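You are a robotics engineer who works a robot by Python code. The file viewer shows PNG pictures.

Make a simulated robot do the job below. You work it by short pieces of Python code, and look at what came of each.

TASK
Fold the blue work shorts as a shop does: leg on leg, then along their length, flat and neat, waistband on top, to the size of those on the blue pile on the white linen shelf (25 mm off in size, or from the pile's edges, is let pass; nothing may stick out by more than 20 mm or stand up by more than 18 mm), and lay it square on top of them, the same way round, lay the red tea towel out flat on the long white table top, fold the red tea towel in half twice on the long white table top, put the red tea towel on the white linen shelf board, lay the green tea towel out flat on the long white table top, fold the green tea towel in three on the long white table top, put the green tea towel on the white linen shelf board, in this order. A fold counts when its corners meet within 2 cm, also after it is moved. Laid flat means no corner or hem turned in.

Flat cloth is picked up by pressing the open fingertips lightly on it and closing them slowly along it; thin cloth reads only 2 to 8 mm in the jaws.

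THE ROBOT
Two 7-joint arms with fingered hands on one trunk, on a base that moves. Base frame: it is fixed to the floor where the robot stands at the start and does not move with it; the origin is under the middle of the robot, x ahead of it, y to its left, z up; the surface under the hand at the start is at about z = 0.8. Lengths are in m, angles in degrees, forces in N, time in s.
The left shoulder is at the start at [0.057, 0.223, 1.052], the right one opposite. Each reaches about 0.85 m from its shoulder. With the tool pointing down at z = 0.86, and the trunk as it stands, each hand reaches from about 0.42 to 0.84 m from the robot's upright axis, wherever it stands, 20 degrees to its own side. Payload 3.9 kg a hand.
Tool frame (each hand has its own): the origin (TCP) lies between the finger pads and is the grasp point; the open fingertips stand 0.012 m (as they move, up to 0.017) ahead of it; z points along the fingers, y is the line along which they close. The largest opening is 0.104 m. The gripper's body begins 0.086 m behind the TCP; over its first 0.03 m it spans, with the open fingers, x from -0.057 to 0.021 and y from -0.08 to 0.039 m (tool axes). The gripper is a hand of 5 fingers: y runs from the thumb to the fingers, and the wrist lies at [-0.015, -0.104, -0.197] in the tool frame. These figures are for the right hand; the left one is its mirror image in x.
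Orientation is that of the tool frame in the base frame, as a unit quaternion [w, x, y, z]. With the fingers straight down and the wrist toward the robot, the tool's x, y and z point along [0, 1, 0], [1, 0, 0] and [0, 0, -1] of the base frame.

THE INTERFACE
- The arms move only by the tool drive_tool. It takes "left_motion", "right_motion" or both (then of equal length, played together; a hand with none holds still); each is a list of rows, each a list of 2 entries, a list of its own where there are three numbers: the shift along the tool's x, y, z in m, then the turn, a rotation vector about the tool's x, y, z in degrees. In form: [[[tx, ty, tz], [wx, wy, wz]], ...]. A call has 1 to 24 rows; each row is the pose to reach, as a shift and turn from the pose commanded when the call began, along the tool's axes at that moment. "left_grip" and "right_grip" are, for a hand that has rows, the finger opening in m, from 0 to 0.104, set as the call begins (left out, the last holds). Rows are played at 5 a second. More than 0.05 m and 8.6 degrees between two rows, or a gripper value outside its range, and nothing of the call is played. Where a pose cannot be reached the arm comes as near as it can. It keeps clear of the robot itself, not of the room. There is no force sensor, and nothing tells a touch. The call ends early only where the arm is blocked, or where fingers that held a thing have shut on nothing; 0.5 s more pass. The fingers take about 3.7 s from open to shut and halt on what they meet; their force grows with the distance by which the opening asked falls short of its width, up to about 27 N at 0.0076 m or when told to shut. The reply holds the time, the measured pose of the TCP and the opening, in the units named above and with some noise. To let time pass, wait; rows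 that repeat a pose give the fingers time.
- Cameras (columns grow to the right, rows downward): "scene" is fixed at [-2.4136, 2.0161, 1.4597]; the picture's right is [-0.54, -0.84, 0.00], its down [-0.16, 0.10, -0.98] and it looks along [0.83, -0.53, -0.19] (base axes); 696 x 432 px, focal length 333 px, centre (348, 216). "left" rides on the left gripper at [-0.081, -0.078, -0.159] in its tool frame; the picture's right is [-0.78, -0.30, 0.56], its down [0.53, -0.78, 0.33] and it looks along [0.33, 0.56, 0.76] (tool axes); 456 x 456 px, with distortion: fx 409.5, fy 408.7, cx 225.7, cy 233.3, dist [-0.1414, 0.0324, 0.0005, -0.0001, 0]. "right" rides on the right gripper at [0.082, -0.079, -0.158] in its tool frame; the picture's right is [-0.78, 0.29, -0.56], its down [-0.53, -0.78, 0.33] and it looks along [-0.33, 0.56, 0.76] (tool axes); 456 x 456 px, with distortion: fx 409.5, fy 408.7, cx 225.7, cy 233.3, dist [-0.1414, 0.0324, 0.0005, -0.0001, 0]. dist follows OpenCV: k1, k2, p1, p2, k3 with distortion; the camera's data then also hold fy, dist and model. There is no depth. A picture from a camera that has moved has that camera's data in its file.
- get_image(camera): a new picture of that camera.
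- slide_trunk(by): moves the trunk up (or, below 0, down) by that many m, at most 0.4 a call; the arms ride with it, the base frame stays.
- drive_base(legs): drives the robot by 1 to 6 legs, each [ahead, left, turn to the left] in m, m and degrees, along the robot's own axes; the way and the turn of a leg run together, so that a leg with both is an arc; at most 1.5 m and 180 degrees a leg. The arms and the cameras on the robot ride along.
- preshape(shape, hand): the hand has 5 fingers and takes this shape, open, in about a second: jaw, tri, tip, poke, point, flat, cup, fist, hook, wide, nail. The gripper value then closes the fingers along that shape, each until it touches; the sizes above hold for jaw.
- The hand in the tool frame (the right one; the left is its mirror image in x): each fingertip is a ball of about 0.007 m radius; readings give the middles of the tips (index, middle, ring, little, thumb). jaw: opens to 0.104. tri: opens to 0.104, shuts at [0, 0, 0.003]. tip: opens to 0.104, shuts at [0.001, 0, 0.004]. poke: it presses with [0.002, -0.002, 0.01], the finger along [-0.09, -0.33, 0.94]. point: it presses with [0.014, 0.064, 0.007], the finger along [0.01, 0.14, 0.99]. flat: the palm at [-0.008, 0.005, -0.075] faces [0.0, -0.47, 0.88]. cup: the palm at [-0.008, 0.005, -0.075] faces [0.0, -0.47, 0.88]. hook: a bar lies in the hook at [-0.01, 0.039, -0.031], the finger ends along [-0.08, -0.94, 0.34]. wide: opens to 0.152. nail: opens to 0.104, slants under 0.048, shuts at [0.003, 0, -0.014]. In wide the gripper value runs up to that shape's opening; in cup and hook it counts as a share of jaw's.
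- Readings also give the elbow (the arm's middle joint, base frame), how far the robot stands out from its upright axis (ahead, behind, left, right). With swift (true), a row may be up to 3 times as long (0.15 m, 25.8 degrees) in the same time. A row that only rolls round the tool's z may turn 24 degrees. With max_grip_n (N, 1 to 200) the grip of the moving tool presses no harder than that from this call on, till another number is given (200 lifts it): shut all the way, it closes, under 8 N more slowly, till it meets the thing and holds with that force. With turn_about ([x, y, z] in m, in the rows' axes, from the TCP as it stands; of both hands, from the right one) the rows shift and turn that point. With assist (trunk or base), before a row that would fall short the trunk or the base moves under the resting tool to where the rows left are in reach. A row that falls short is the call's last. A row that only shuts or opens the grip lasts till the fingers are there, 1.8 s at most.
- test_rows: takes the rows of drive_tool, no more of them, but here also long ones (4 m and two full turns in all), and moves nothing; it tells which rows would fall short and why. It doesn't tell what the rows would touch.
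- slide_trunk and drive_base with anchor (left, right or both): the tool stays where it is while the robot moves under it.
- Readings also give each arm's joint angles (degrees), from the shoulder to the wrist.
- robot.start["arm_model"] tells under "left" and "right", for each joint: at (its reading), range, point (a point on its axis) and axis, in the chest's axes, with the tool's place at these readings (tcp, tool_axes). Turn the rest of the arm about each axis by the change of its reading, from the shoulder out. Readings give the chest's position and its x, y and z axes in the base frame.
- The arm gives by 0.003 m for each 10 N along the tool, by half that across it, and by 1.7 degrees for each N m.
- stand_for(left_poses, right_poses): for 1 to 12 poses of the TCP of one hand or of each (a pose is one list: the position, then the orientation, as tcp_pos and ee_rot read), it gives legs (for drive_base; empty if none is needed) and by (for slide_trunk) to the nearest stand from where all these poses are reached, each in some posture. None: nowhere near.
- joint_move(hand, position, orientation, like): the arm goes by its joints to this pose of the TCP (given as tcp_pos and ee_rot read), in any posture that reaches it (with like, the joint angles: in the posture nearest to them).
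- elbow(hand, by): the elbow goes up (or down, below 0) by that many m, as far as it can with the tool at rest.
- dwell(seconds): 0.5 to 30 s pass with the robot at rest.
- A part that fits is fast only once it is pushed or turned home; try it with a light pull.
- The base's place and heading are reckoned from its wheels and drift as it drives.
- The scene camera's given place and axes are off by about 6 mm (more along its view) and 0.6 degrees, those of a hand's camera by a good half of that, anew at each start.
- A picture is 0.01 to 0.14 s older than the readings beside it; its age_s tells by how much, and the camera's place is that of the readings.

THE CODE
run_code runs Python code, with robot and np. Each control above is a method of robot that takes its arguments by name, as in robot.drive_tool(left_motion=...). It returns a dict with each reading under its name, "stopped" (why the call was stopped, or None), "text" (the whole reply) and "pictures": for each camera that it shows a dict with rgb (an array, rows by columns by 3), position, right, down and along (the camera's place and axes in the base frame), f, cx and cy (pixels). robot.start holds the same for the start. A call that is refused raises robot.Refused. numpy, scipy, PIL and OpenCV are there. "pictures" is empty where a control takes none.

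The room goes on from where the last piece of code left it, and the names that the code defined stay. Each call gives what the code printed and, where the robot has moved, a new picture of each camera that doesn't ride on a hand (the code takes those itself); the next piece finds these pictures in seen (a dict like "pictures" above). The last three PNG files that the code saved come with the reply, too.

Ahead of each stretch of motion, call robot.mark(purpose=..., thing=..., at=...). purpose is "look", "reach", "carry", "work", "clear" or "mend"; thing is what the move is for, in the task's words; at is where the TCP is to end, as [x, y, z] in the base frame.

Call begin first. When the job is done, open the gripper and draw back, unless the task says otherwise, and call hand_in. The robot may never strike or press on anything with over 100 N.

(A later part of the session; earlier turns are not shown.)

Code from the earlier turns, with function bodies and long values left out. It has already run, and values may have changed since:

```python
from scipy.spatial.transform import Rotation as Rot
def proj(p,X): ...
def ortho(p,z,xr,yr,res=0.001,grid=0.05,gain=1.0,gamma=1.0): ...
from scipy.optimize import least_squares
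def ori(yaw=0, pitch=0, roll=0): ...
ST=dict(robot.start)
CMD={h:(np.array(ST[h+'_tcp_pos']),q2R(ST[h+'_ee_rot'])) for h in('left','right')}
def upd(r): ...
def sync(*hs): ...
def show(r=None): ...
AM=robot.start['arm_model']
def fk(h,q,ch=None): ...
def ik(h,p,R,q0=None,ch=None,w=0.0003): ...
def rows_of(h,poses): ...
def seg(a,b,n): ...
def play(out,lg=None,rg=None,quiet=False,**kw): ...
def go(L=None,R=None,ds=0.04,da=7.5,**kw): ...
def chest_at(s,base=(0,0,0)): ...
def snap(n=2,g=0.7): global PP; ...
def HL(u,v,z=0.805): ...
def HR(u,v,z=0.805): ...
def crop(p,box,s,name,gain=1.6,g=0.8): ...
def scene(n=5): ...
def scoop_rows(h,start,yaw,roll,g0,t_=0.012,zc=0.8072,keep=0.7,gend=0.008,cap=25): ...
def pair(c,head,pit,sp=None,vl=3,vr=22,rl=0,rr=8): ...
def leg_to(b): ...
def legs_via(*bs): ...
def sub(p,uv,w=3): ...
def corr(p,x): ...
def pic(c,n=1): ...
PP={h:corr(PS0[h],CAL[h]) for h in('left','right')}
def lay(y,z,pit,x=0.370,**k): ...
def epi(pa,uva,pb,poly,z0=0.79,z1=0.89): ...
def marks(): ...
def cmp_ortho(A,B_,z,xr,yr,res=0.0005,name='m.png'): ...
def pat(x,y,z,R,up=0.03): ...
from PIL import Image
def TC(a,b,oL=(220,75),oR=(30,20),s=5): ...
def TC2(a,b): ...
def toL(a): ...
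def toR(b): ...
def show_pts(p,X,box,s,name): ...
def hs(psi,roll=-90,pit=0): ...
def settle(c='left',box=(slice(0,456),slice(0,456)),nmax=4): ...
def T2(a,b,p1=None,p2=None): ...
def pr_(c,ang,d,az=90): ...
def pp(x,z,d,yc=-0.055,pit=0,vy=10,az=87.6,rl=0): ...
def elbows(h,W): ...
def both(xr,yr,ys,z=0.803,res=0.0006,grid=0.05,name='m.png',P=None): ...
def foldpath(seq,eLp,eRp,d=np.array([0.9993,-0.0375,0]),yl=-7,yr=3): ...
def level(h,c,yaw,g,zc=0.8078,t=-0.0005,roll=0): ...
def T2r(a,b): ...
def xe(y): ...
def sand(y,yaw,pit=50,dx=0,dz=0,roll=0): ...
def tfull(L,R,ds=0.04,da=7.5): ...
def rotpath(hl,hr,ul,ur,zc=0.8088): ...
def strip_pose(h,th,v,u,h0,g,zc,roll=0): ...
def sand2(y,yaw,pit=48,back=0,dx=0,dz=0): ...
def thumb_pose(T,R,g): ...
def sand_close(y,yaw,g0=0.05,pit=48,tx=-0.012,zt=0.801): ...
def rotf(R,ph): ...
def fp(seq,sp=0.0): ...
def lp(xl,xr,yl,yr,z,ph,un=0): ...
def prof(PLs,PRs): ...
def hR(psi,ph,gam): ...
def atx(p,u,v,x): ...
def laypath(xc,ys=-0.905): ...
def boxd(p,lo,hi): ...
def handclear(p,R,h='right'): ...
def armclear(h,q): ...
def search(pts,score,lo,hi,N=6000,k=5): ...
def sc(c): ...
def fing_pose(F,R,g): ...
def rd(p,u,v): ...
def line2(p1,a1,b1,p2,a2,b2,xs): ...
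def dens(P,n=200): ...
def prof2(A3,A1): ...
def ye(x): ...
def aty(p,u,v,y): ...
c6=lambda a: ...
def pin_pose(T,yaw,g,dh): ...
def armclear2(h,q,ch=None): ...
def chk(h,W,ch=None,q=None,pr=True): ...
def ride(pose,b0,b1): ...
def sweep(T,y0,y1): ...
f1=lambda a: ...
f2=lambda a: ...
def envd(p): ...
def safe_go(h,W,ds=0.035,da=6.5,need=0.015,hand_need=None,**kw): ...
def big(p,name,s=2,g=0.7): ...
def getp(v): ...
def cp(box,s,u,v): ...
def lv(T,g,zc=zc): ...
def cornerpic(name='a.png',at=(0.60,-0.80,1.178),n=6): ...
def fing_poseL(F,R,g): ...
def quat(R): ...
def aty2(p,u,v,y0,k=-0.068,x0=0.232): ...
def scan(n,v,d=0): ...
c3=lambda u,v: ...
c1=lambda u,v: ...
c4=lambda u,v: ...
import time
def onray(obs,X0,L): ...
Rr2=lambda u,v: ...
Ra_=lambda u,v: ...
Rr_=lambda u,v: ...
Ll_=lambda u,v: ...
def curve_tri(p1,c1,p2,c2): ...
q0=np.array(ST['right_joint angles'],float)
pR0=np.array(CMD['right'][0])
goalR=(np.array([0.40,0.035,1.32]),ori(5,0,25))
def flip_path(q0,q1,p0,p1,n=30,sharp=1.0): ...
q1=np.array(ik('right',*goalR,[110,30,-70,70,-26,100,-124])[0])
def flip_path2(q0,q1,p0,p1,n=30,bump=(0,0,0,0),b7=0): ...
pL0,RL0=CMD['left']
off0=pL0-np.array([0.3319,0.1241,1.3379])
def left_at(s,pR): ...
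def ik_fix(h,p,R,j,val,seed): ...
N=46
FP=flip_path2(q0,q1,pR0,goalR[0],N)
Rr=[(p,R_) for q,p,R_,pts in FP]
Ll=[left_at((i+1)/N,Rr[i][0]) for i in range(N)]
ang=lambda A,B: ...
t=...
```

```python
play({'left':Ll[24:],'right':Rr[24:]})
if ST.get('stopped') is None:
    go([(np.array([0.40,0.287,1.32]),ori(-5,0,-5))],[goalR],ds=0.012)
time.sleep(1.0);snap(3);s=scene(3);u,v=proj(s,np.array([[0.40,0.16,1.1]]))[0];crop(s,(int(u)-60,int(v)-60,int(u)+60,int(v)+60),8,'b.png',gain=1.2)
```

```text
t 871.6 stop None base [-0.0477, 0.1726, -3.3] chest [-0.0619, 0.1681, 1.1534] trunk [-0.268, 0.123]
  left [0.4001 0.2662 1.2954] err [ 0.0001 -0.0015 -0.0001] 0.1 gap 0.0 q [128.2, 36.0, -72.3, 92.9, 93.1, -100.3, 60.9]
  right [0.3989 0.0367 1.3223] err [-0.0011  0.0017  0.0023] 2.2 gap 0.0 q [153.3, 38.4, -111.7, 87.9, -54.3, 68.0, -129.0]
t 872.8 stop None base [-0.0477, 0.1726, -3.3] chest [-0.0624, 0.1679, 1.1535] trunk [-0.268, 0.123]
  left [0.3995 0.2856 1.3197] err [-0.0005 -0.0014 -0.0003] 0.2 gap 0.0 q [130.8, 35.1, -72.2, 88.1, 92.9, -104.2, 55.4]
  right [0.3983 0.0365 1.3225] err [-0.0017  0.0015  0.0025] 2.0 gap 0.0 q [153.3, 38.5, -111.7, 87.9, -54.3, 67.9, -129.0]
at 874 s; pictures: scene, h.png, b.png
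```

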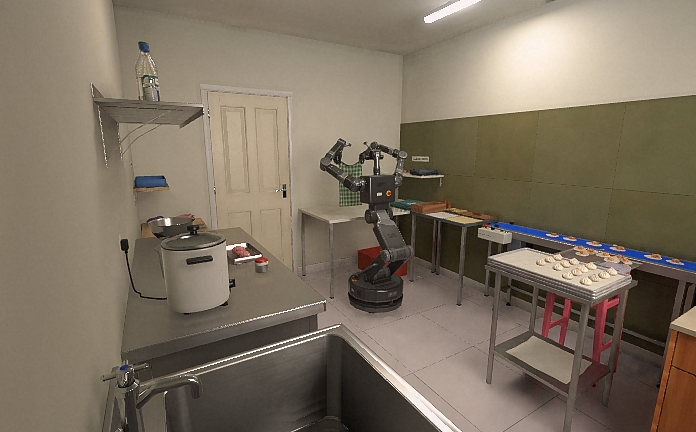

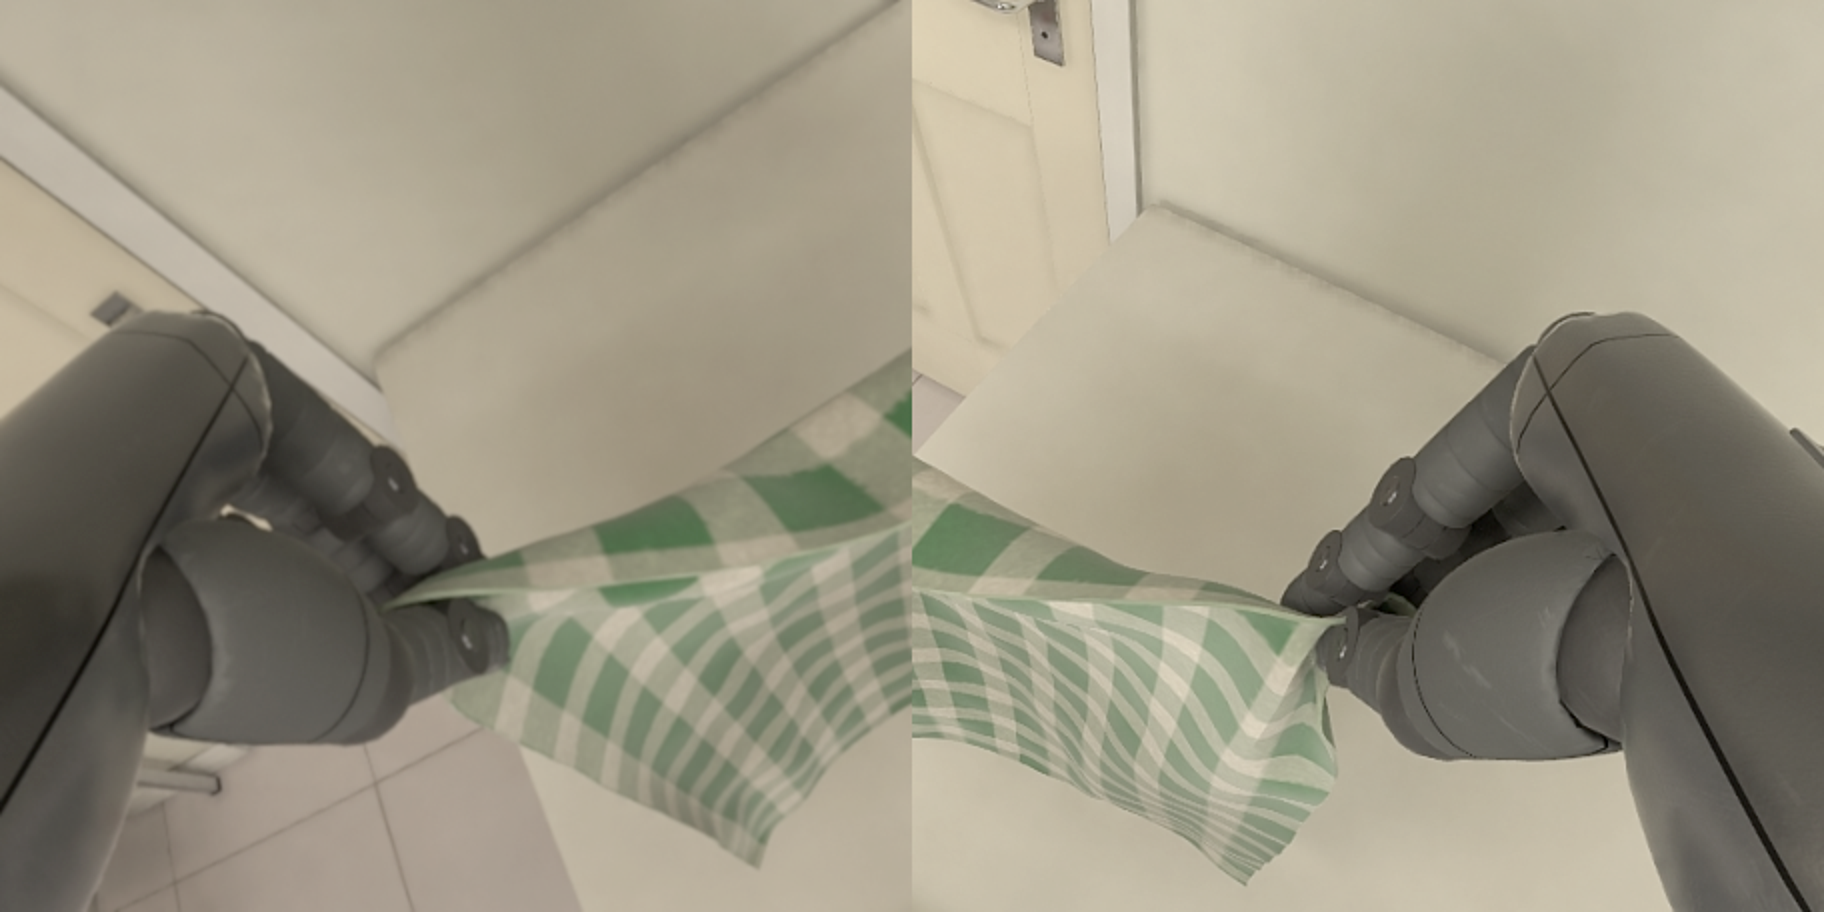

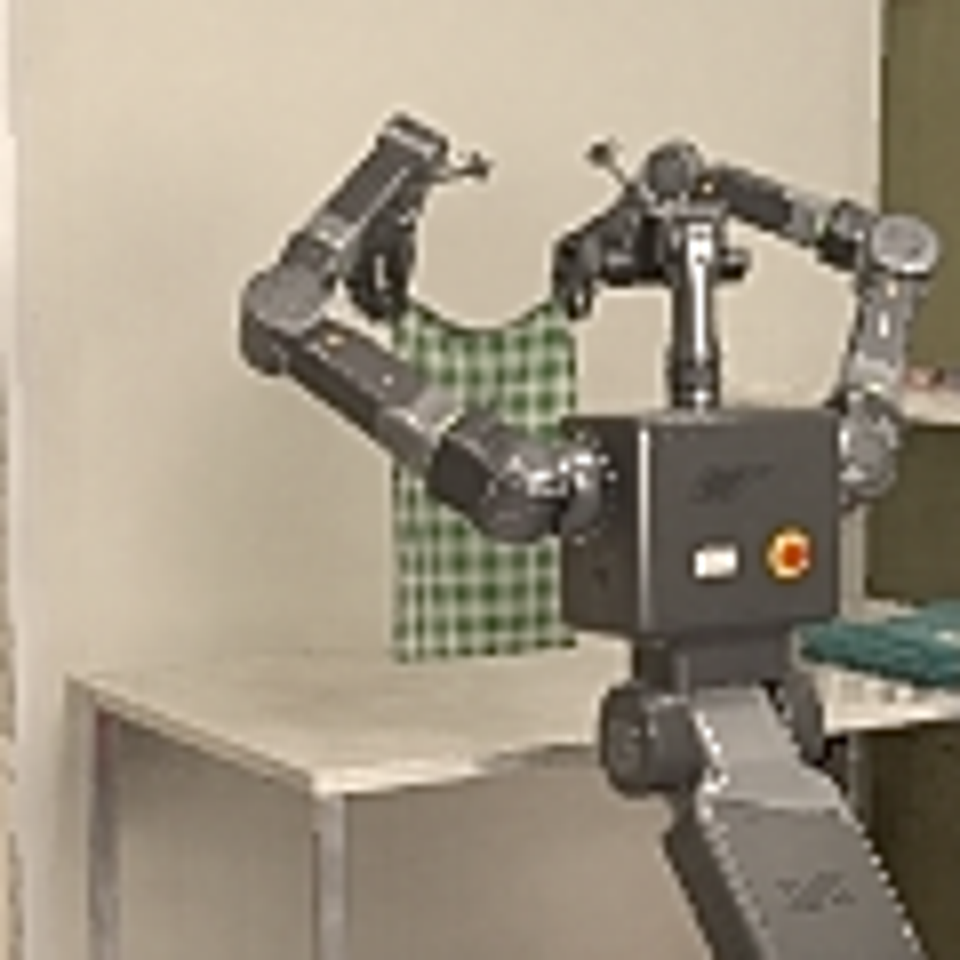

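```python
print([k for k in ST.keys()])
yc=0.16
def pair(x,z,pit,d=0.258,rl=(-5,20),yw=(-5,3),yc=yc):
    return (np.array([x+0.045*d/2,yc+d/2,z]),ori(yw[0],pit,rl[0])),(np.array([x-0.045*d/2,yc-d/2,z]),ori(yw[1],pit,rl[1]))
for bx in(-0.15,-0.19):
  for tz in(0.088,0.0,-0.05):
    ch=chest_at(tz,(bx,0.175,-3))
    res=[]
    for x,z,pit in[(0.205,1.2+tz-0.088,0),(0.205,1.15,0),(0.35,1.0,-5),(0.55,0.87,-15),(0.68,0.826,-15)]:
        a,b=pair(x,z,pit)
        ql=ik('left',*a,[100,35,-65,80,110,-80,40],ch);qr_=ik('right',*b,[110,35,-70,80,-70,80,-130],ch)
        res.append((ql[1:],qr_[1:]))
    print(bx,tz,ch[0].round(3),res)
```

```text
['stopped', 'text', 'clock', 'left_tcp_pos', 'left_ee_rot', 'left_finger_gap', 'left_shape', 'left_fingertips', 'left_joint angles', 'left_elbow', 'right_tcp_pos', 'right_ee_rot', 'right_finger_gap', 'right_shape', 'right_fingertips', 'right_joint angles', 'right_elbow', 'trunk travel left (down, up)', 'robot x, y, heading', 'stands out', 'chest position', 'chest axes', 'pictures', 'arm_model', "left joints allow a turn about the tool's z of", "right joints allow a turn about the tool's z of", 'stopped in leg 1', 'right hand out of reach, approached as far as the arm can', 'stopped in row 13 (right hand)']
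-0.15 0.088 [-0.152  0.175  1.148] [((0.0, 0.0), (0.0, 0.0)), ((0.0, 0.0), (0.0, 0.0)), ((0.0, 0.0), (0.0, 0.0)), ((0.0, 0.0), (0.0, 0.0)), ((0.0652, 16.1), (0.07, 17.2))]
-0.15 0.0 [-0.131  0.174  1.058] [((0.0, 0.0), (0.0, 0.0)), ((0.0, 0.0), (0.0, 0.0)), ((0.0, 0.0), (0.0, 0.0)), ((0.0, 0.0), (0.0, 0.0)), ((0.0453, 12.8), (0.0488, 13.7))]
-0.15 -0.05 [-0.119  0.174  1.007] [((0.0, 0.0), (0.0, 0.0)), ((0.0, 0.0), (0.0, 0.0)), ((0.0, 0.0), (0.0, 0.0)), ((0.0, 0.0), (0.0, 0.0)), ((0.0386, 11.4), (0.0413, 12.2))]
-0.19 0.088 [-0.192  0.175  1.148] [((0.0, 0.0), (0.0, 0.0)), ((0.0, 0.0), (0.0, 0.0)), ((0.0, 0.0), (0.0, 0.0)), ((0.0122, 3.6), (0.0158, 4.8)), ((0.0909, 20.8), (0.0964, 21.7))]
-0.19 0.0 [-0.171  0.174  1.058] [((0.0, 0.0), (0.0, 0.0)), ((0.0, 0.0), (0.0, 0.0)), ((0.0, 0.0), (0.0, 0.0)), ((0.0014, 0.4), (0.0038, 1.2)), ((0.0677, 18.0), (0.0719, 18.8))]
-0.19 -0.05 [-0.159  0.174  1.007] [((0.0, 0.0), (0.0, 0.0)), ((0.0, 0.0), (0.0, 0.0)), ((0.0, 0.0), (0.0, 0.0)), ((0.0, 0.0), (0.0001, 0.0)), ((0.0595, 16.8), (0.0629, 17.4))]
at 874 s; pictures: none, as the robot has not moved
```

```python
robot.mark(purpose='work',thing='green tea towel',at=[0.68,0.16,0.826])
r=robot.drive_base(legs=[[-0.21,-0.012,0]]);upd(r);sync('left','right');show()
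print(ST['stands out'])
seq=[(0.19,1.20,0),(0.215,1.10,0),(0.28,0.97,-5),(0.34,0.90,-10)]
L_=[pair(*a)[0] for a in seq];R_=[pair(*a)[1] for a in seq]
t=tfull(L_,R_);print(t)
if t.startswith('every'):
    go(L_,R_,ds=0.025)
    snap(2)
```

```text
t 876.5 stop None base [-0.2557, 0.1689, -3.3] chest [-0.2713, 0.1676, 1.1535] trunk [-0.268, 0.123]
  left [0.1904 0.2844 1.3207] err [0. 0. 0.] 0.0 gap 0.0 q [130.9, 35.1, -72.2, 88.2, 92.9, -104.2, 55.5]
  right [0.1885 0.0351 1.3236] err [0. 0. 0.] 0.0 gap 0.0 q [153.4, 38.5, -111.7, 88.0, -54.3, 67.9, -129.0]
[0.5, 0.38, 0.47, 0.49]
every row is in reach
t 882.2 stop None base [-0.2557, 0.1689, -3.3] chest [-0.2678, 0.1678, 1.1533] trunk [-0.268, 0.123]
  left [0.3481 0.2897 0.8984] err [ 0.0023  0.0007 -0.0016] 0.2 gap 0.0 q [88.8, 35.5, -90.4, 82.0, 69.2, -64.7, 51.5]
  right [0.3372 0.0312 0.8988] err [ 0.003   0.0002 -0.0012] 0.1 gap 0.0 q [104.5, 29.7, -119.6, 78.3, -80.5, 36.9, -131.3]
at 883 s; pictures: scene, h.png
```

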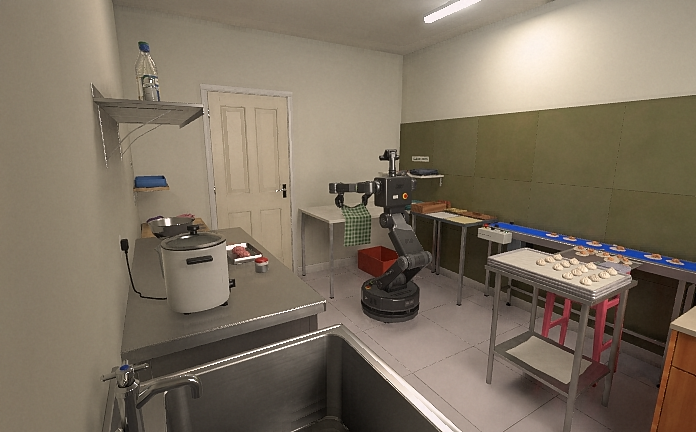

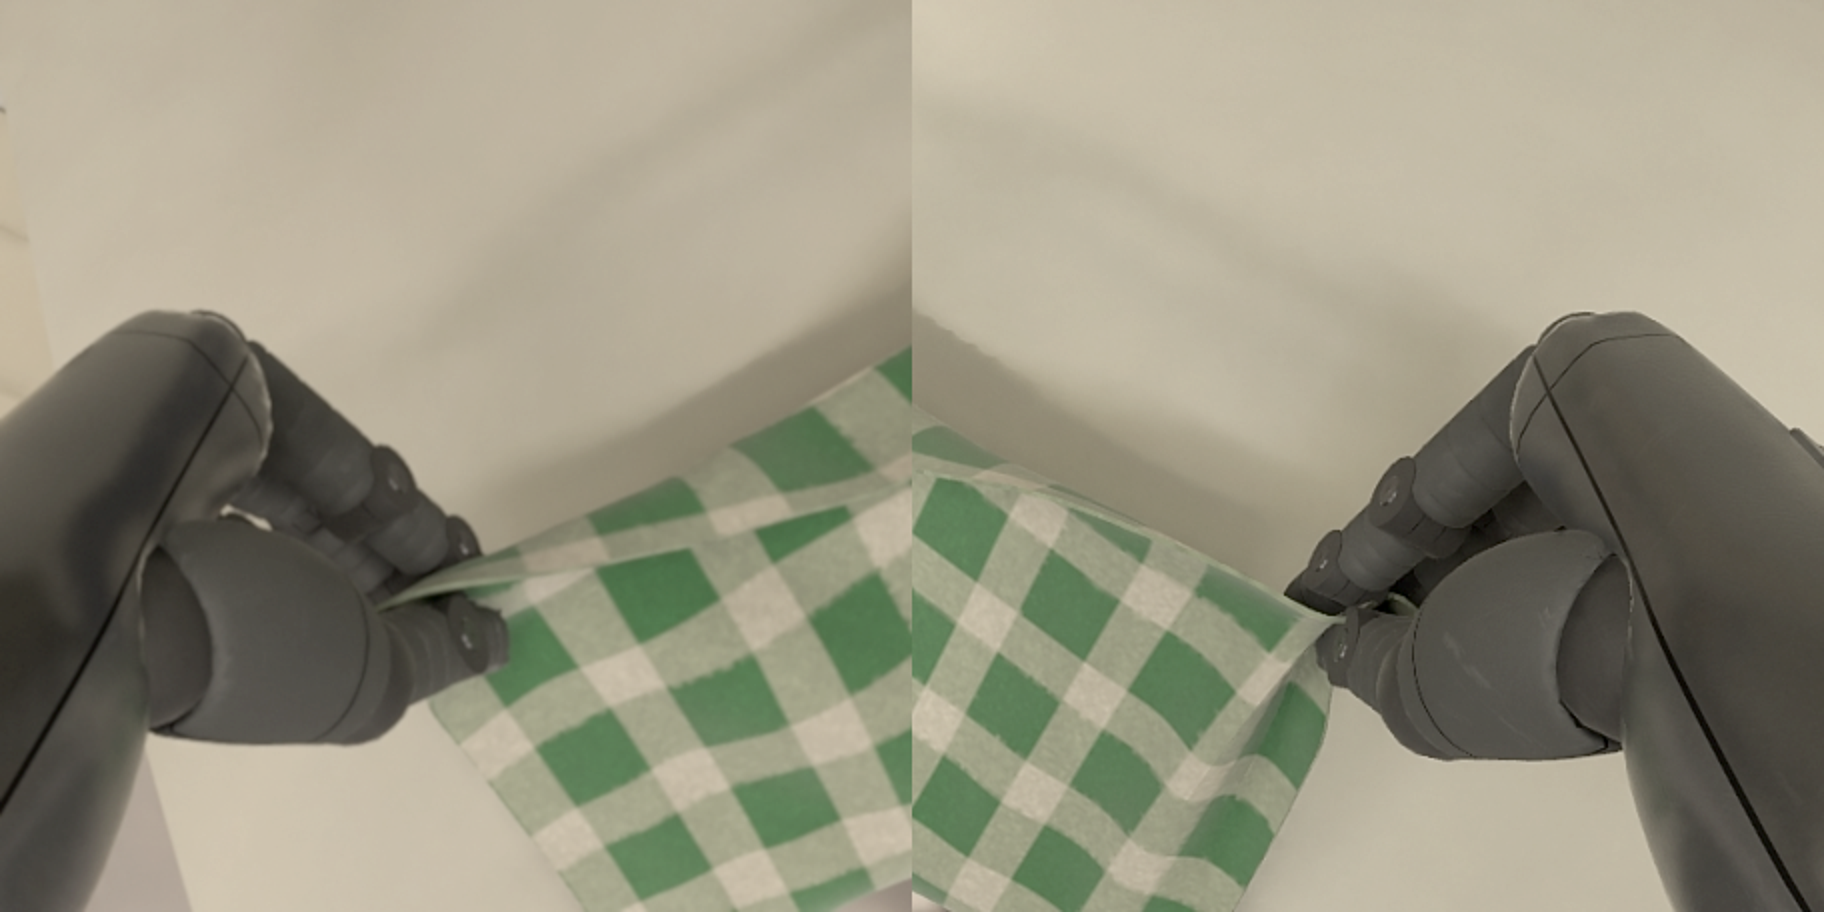

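```python
r=robot.drive_base(legs=[[0.27,0.004,0]]);upd(r);sync('left','right');show()
yc=(CMD['left'][0][1]+CMD['right'][0][1])/2;print(yc)
for pit in(-20,-30,-40):
    a,b=pair(0.67,0.83,pit,d=0.262,yc=yc,rl=(-3,12));print(pit,tfull([a],[b]))
snap(2);s=scene(3);u,v=proj(s,np.array([[0.40,0.16,0.85]]))[0];crop(s,(int(u)-45,int(v)-35,int(u)+45,int(v)+35),10,'b.png',gain=1.2)
```

```text
t 886.0 stop None base [0.0064, 0.1526, -3.5] chest [-0.0018, 0.1563, 1.1533] trunk [-0.268, 0.123]
  left [0.6142 0.2766 0.8989] err [0. 0. 0.] 0.0 gap 0.0 q [88.9, 35.3, -90.4, 81.7, 69.5, -65.1, 51.2]
  right [0.6027 0.018  0.899 ] err [0. 0. 0.] 0.0 gap 0.0 q [104.6, 29.7, -119.6, 78.4, -80.5, 36.9, -131.2]
0.14730000000000001
-20 every row is in reach
-30 left hand would fall short: row 3 (row 3: the arm is stretched; short by 0.01 m and 2.0 degrees; the last pose is in reach with the trunk moved by -0.15 m; with assist the robot looks for a place from which the rows are in reach)
-40 left hand would fall short: row 4, 5 (row 4: the arm is stretched; short by 0.009 m and 3.0 degrees; the last pose is in reach with the trunk moved by -0.15 m; with assist the robot looks for a place from which the rows are in reach)
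at 886 s; pictures: scene, h.png, b.png
```

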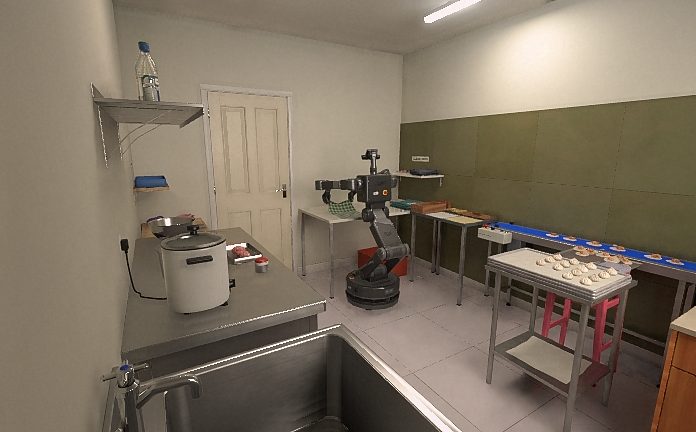

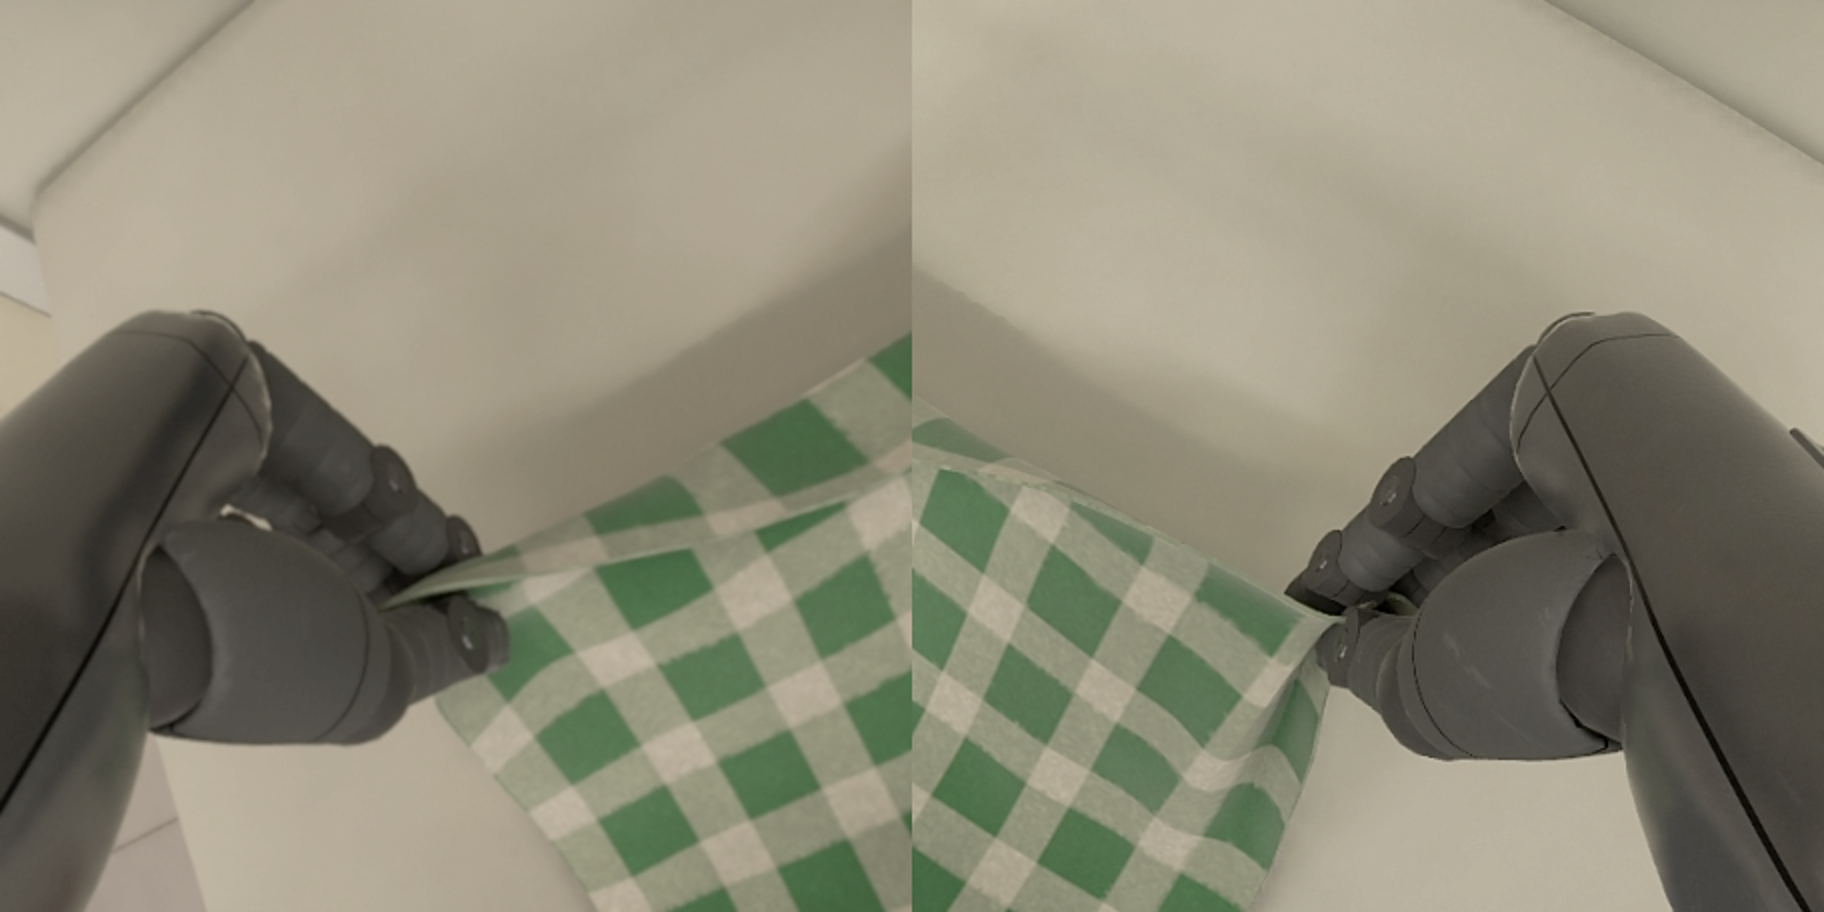

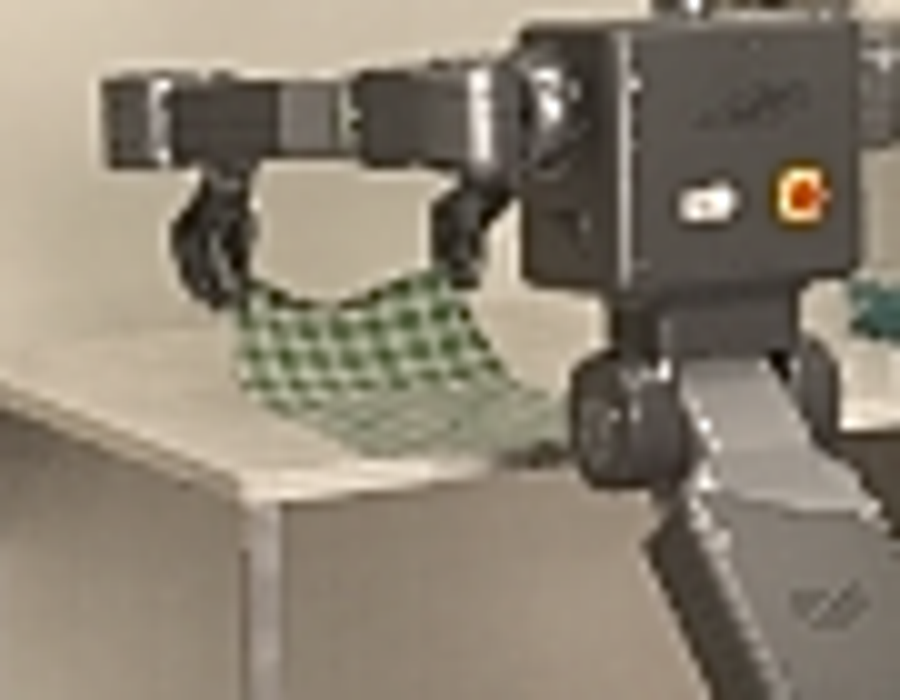

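```python
seq=[(0.645,0.865,-18),(0.675,0.832,-22)]
PL=[pair(*a,d=0.263,yc=yc,rl=(-3,14),yw=(-3,0)) for a in seq]
t=tfull([a for a,b in PL],[b for a,b in PL]);print(t)
if t.startswith('every'):
    go([a for a,b in PL],[b for a,b in PL],ds=0.015)
    snap(2);s=scene(3);crop(s,(int(u)-45,int(v)-35,int(u)+45,int(v)+35),10,'b.png',gain=1.2)
```

```text
every row is in reach
t 888.9 stop None base [0.0064, 0.1526, -3.5] chest [-0.0007, 0.1564, 1.1533] trunk [-0.268, 0.123]
  left [0.6803 0.2791 0.832 ] err [-0.0006  0.0003  0.    ] 0.1 gap 0.0 q [83.5, 12.0, -87.0, 31.7, 80.8, -67.2, 22.6]
  right [0.6707 0.016  0.8317] err [ 0.0016  0.0002 -0.0003] 0.1 gap 0.0 q [86.6, 3.0, -109.2, 18.8, -64.6, 60.0, -164.7]
at 889 s; pictures: scene, h.png, b.png
```

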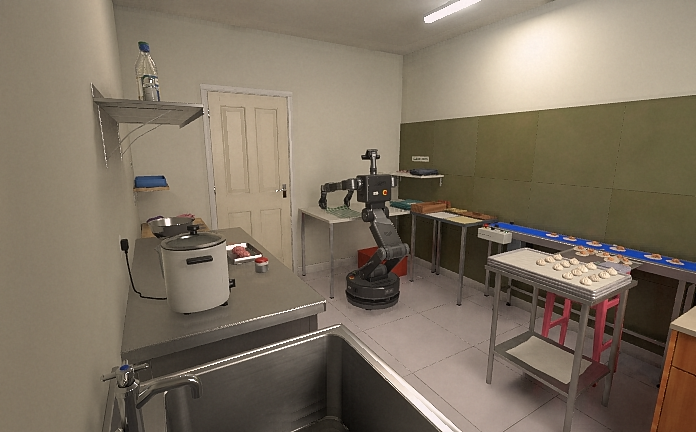

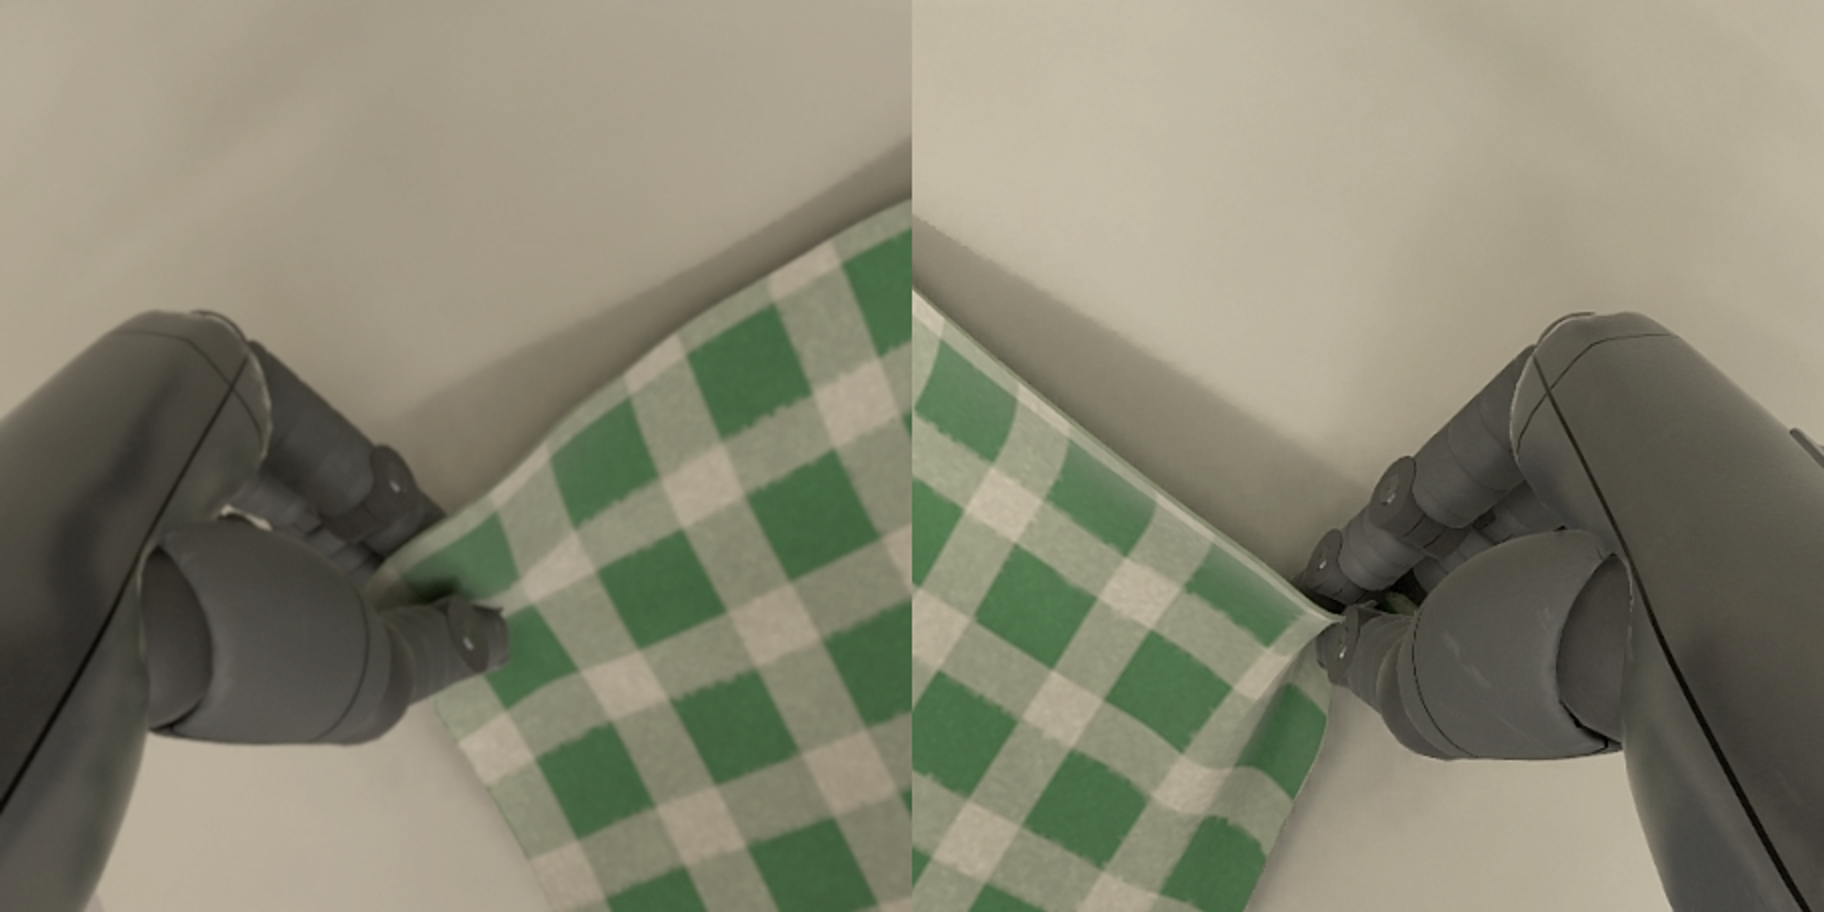

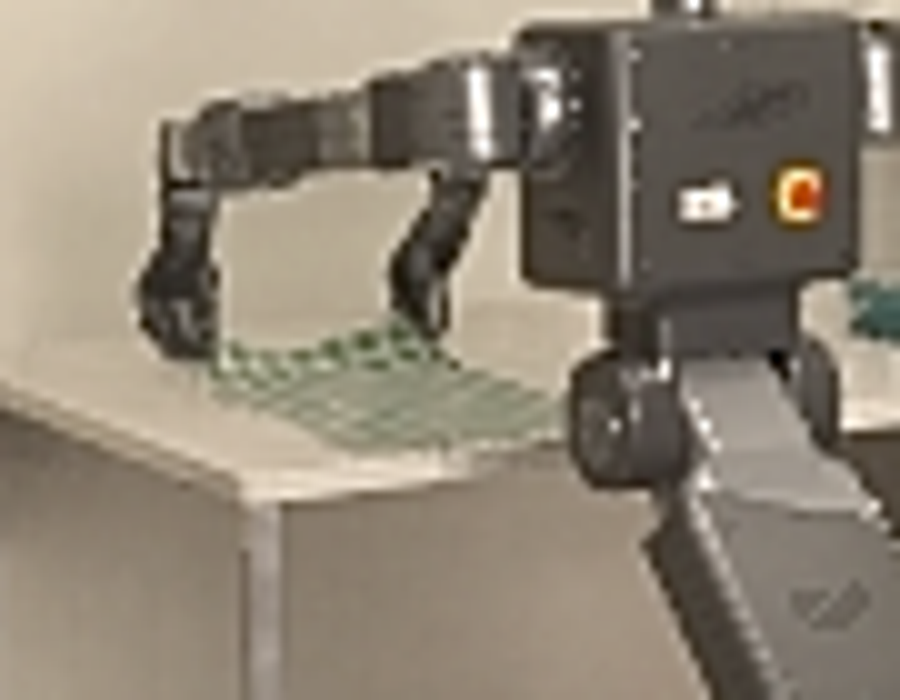

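```python
robot.mark(purpose='clear',thing='green tea towel',at=[0.60,0.15,0.98])
a0,b0=CMD['left'],CMD['right']
a1=(a0[0]+[0.0,0,0.008],ori(-3,-17,-3));b1=(b0[0]+[0.0,0,0.008],ori(0,-17,14))
play({'left':seg(a0,a1,5),'right':seg(b0,b1,5)},lg=0.06,rg=0.06,quiet=True)
a2=(a1[0]+[0.012,0.004,0.05],ori(-3,-8,-3));b2=(b1[0]+[0.012,-0.004,0.05],ori(0,-8,10))
a3=(np.array([0.56,0.31,1.0]),ori(-3,-5,0));b3=(np.array([0.55,-0.015,1.0]),ori(-3,-5,0))
t=tfull([a2,a3],[b2,b3]);print(t)
if t.startswith('every'):
    go([a2,a3],[b2,b3],ds=[0.015,0.04]);snap(3)
```

```text
every row is in reach
t 894.0 stop None base [0.0064, 0.1526, -3.5] chest [-0.0021, 0.1566, 1.1533] trunk [-0.268, 0.123]
  left [0.5588 0.3103 1.0005] err [-0.0012  0.0003  0.0005] 0.4 gap 0.0607 q [100.4, 45.5, -89.6, 101.8, 69.1, -77.3, 59.2]
  right [ 0.5485 -0.0138  1.001 ] err [-0.0015  0.0012  0.001 ] 0.3 gap 0.0595 q [126.0, 30.7, -125.6, 98.3, -94.8, 54.6, -111.8]
at 894 s; pictures: scene, h.png
```

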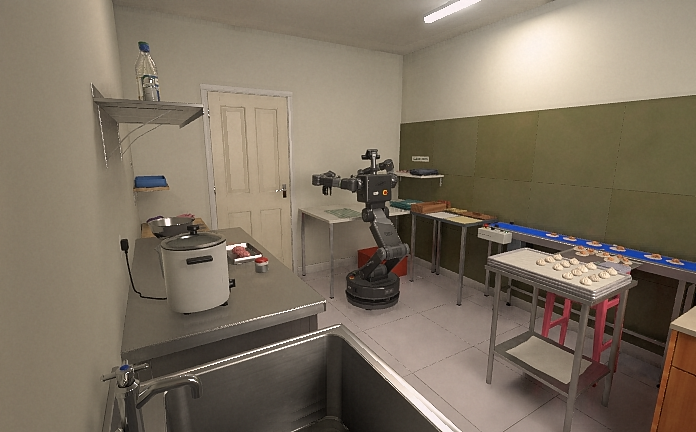

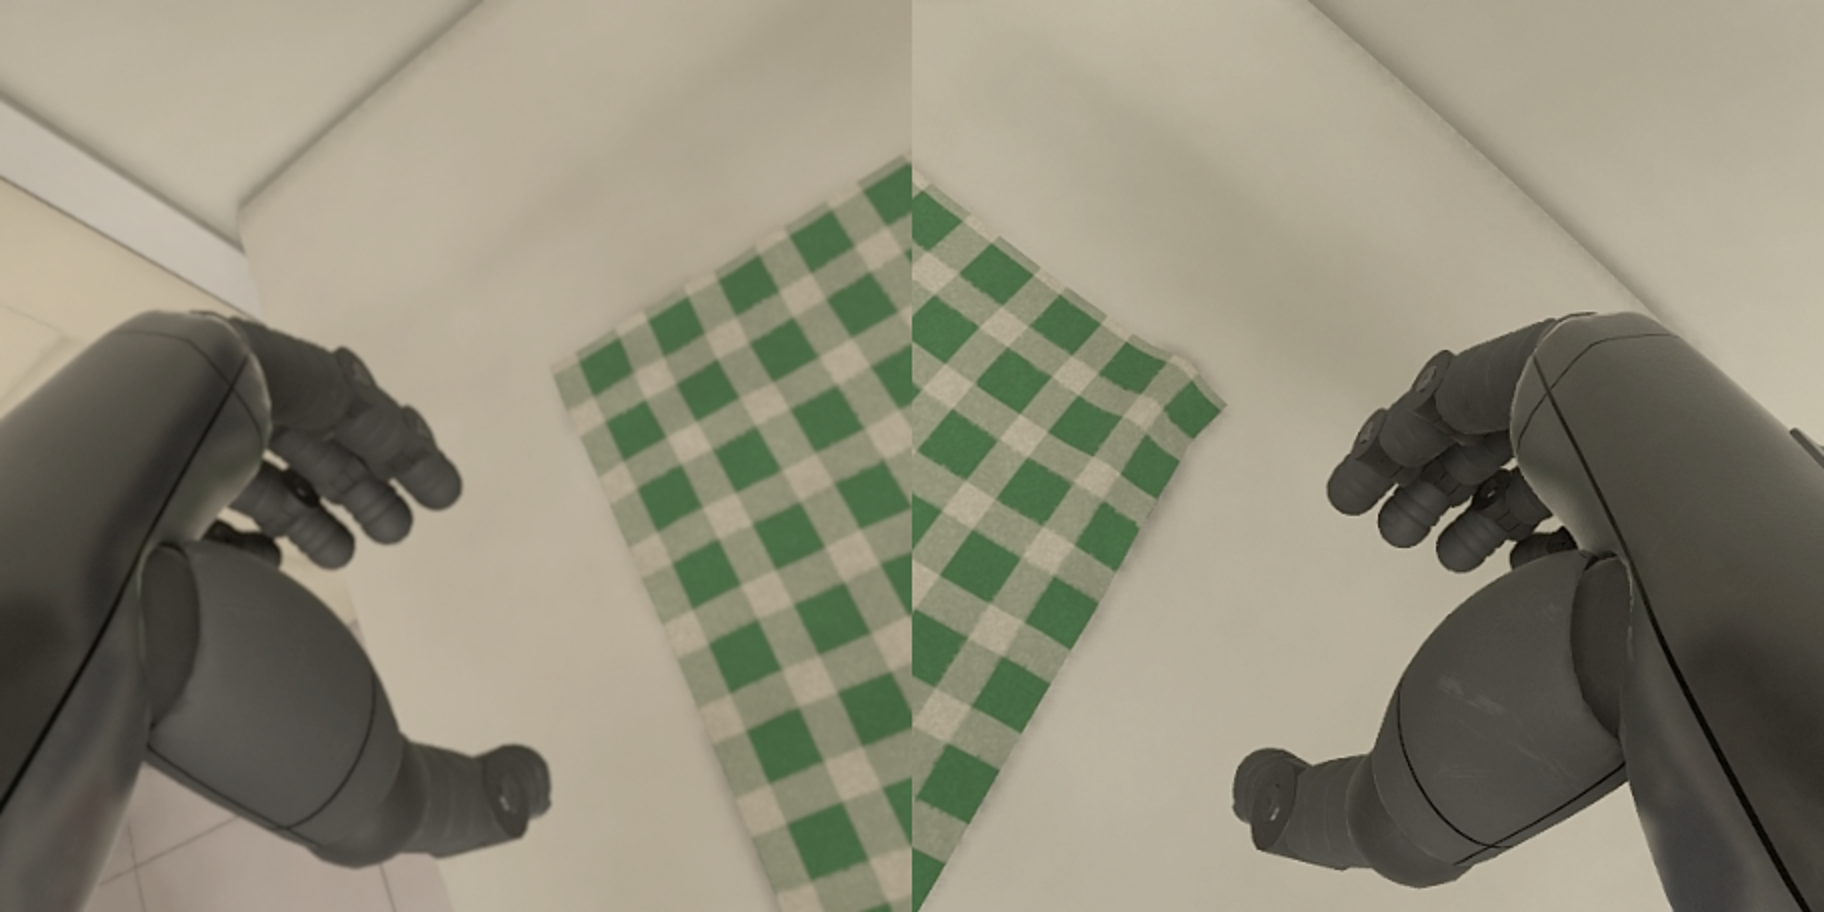

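```python
FL=HL(552,374,0.803);FR=HR(1226,405,0.803);print(FL,FR,np.linalg.norm(FL-FR))
P_far={k:dict(v) for k,v in PP.items()}
robot.mark(purpose='reach',thing='green tea towel',at=[0.31,0.15,0.81])
r=robot.drive_base(legs=[[-0.20,-0.012,0]]);upd(r);sync('left','right');show()
snap(4)
```

```text
[0.7191 0.2937 0.803 ] [ 0.6879 -0.0125  0.803 ] 0.30778544475007263
t 896.3 stop None base [-0.1858, 0.1579, -3.7] chest [-0.2007, 0.1576, 1.1533] trunk [-0.268, 0.123]
  left [0.3606 0.3117 1.0002] err [0. 0. 0.] 0.0 gap 0.0607 q [100.4, 45.5, -89.6, 102.0, 68.7, -77.2, 59.4]
  right [ 0.3504 -0.0127  1.0008] err [0. 0. 0.] 0.0 gap 0.0595 q [126.0, 30.7, -125.6, 98.2, -94.8, 54.6, -111.9]
at 896 s; pictures: scene, h.png
```

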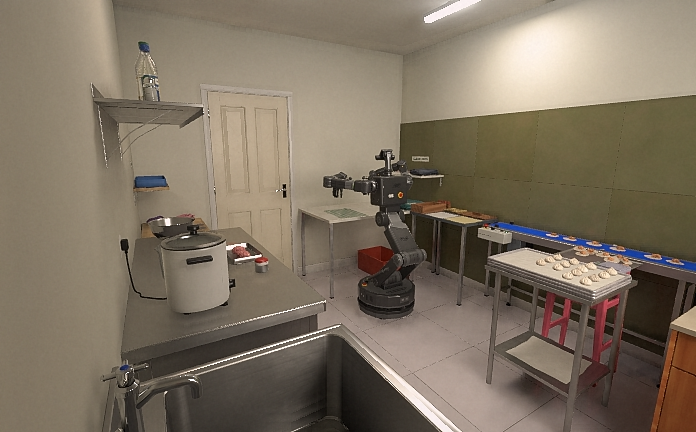

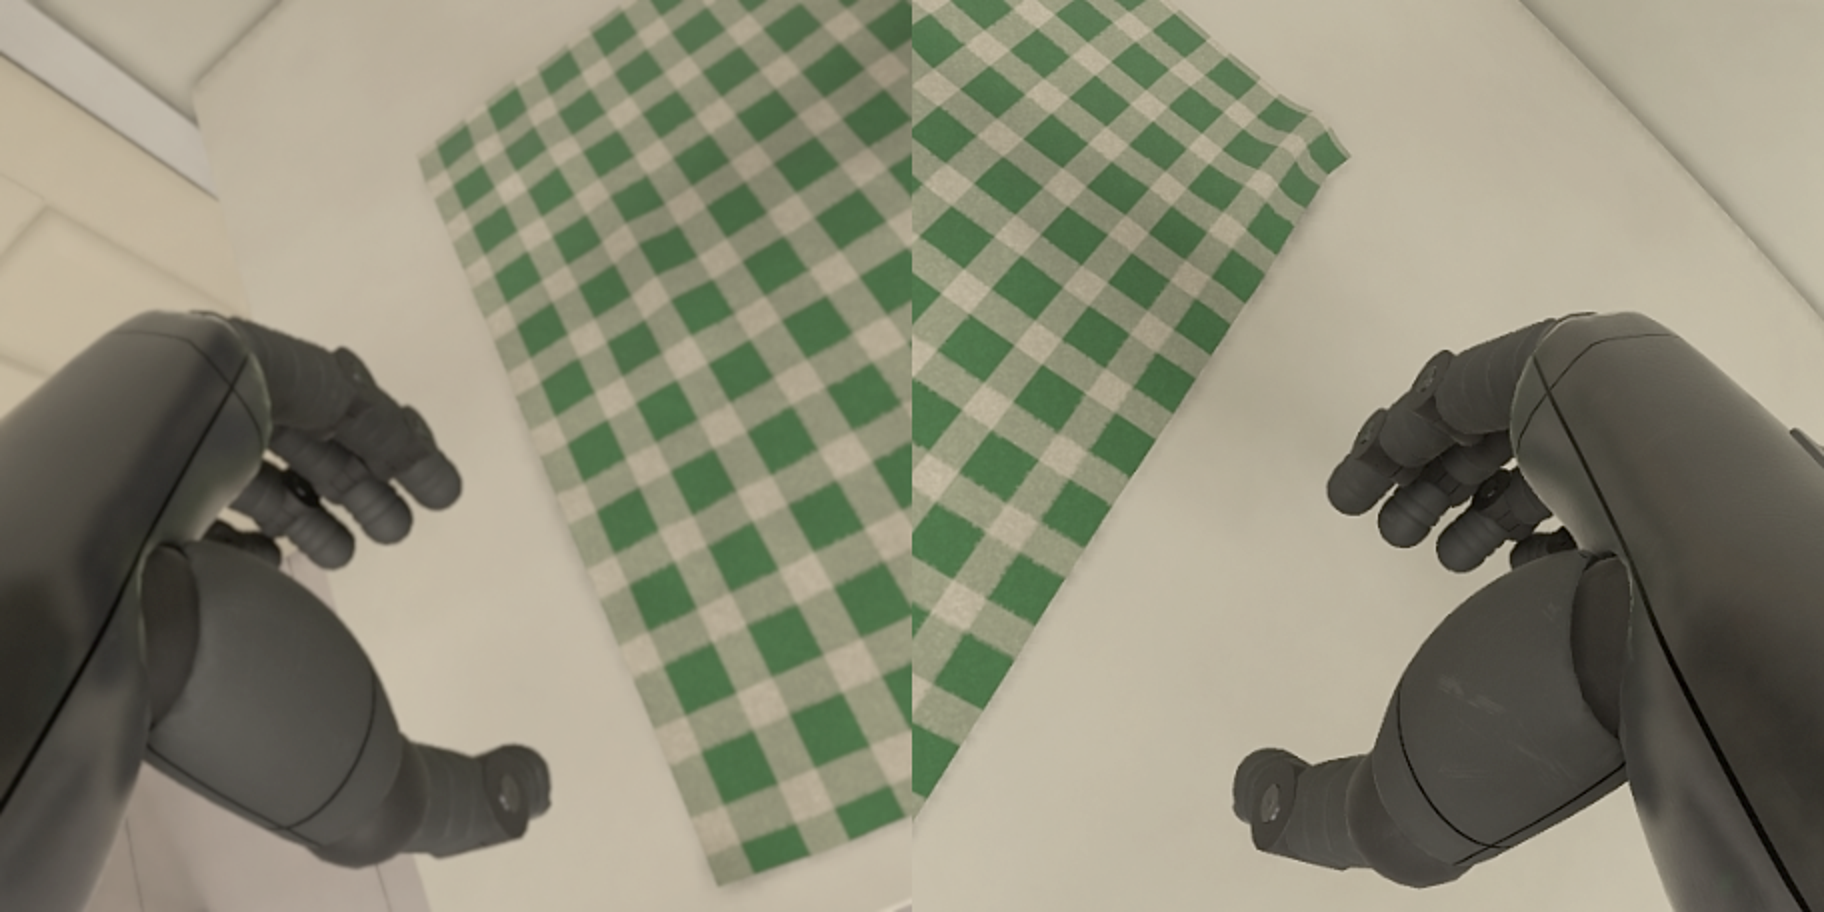

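```python
P_near={k:dict(v) for k,v in PP.items()}
print('FL',HL(418,158,0.803),'NL',HL(718,886,0.803),'FR',HR(1351,156,0.803))
b1=(100,150,190,240);b2=(160,30,250,120)
crop(P_far['right'],b1,10,'a.png',1.4);crop(P_near['right'],b2,10,'b.png',1.4)
A_=np.array(ortho(P_near['left'],0.803,(0.2,0.76),(-0.06,0.38),0.0006,0.05,gamma=0.7));B_=np.array(ortho(P_near['right'],0.803,(0.2,0.76),(-0.06,0.38),0.0006,0.05,gamma=0.7))
print(A_.shape);Image.fromarray(np.concatenate([A_,B_],1)).save('m.png')
```

```text
FL [0.721  0.2932 0.803 ] NL [0.2755 0.3476 0.803 ] FR [ 0.6901 -0.0125  0.803 ]
(934, 734, 3)
at 896 s; pictures: a.png, b.png, m.png
```

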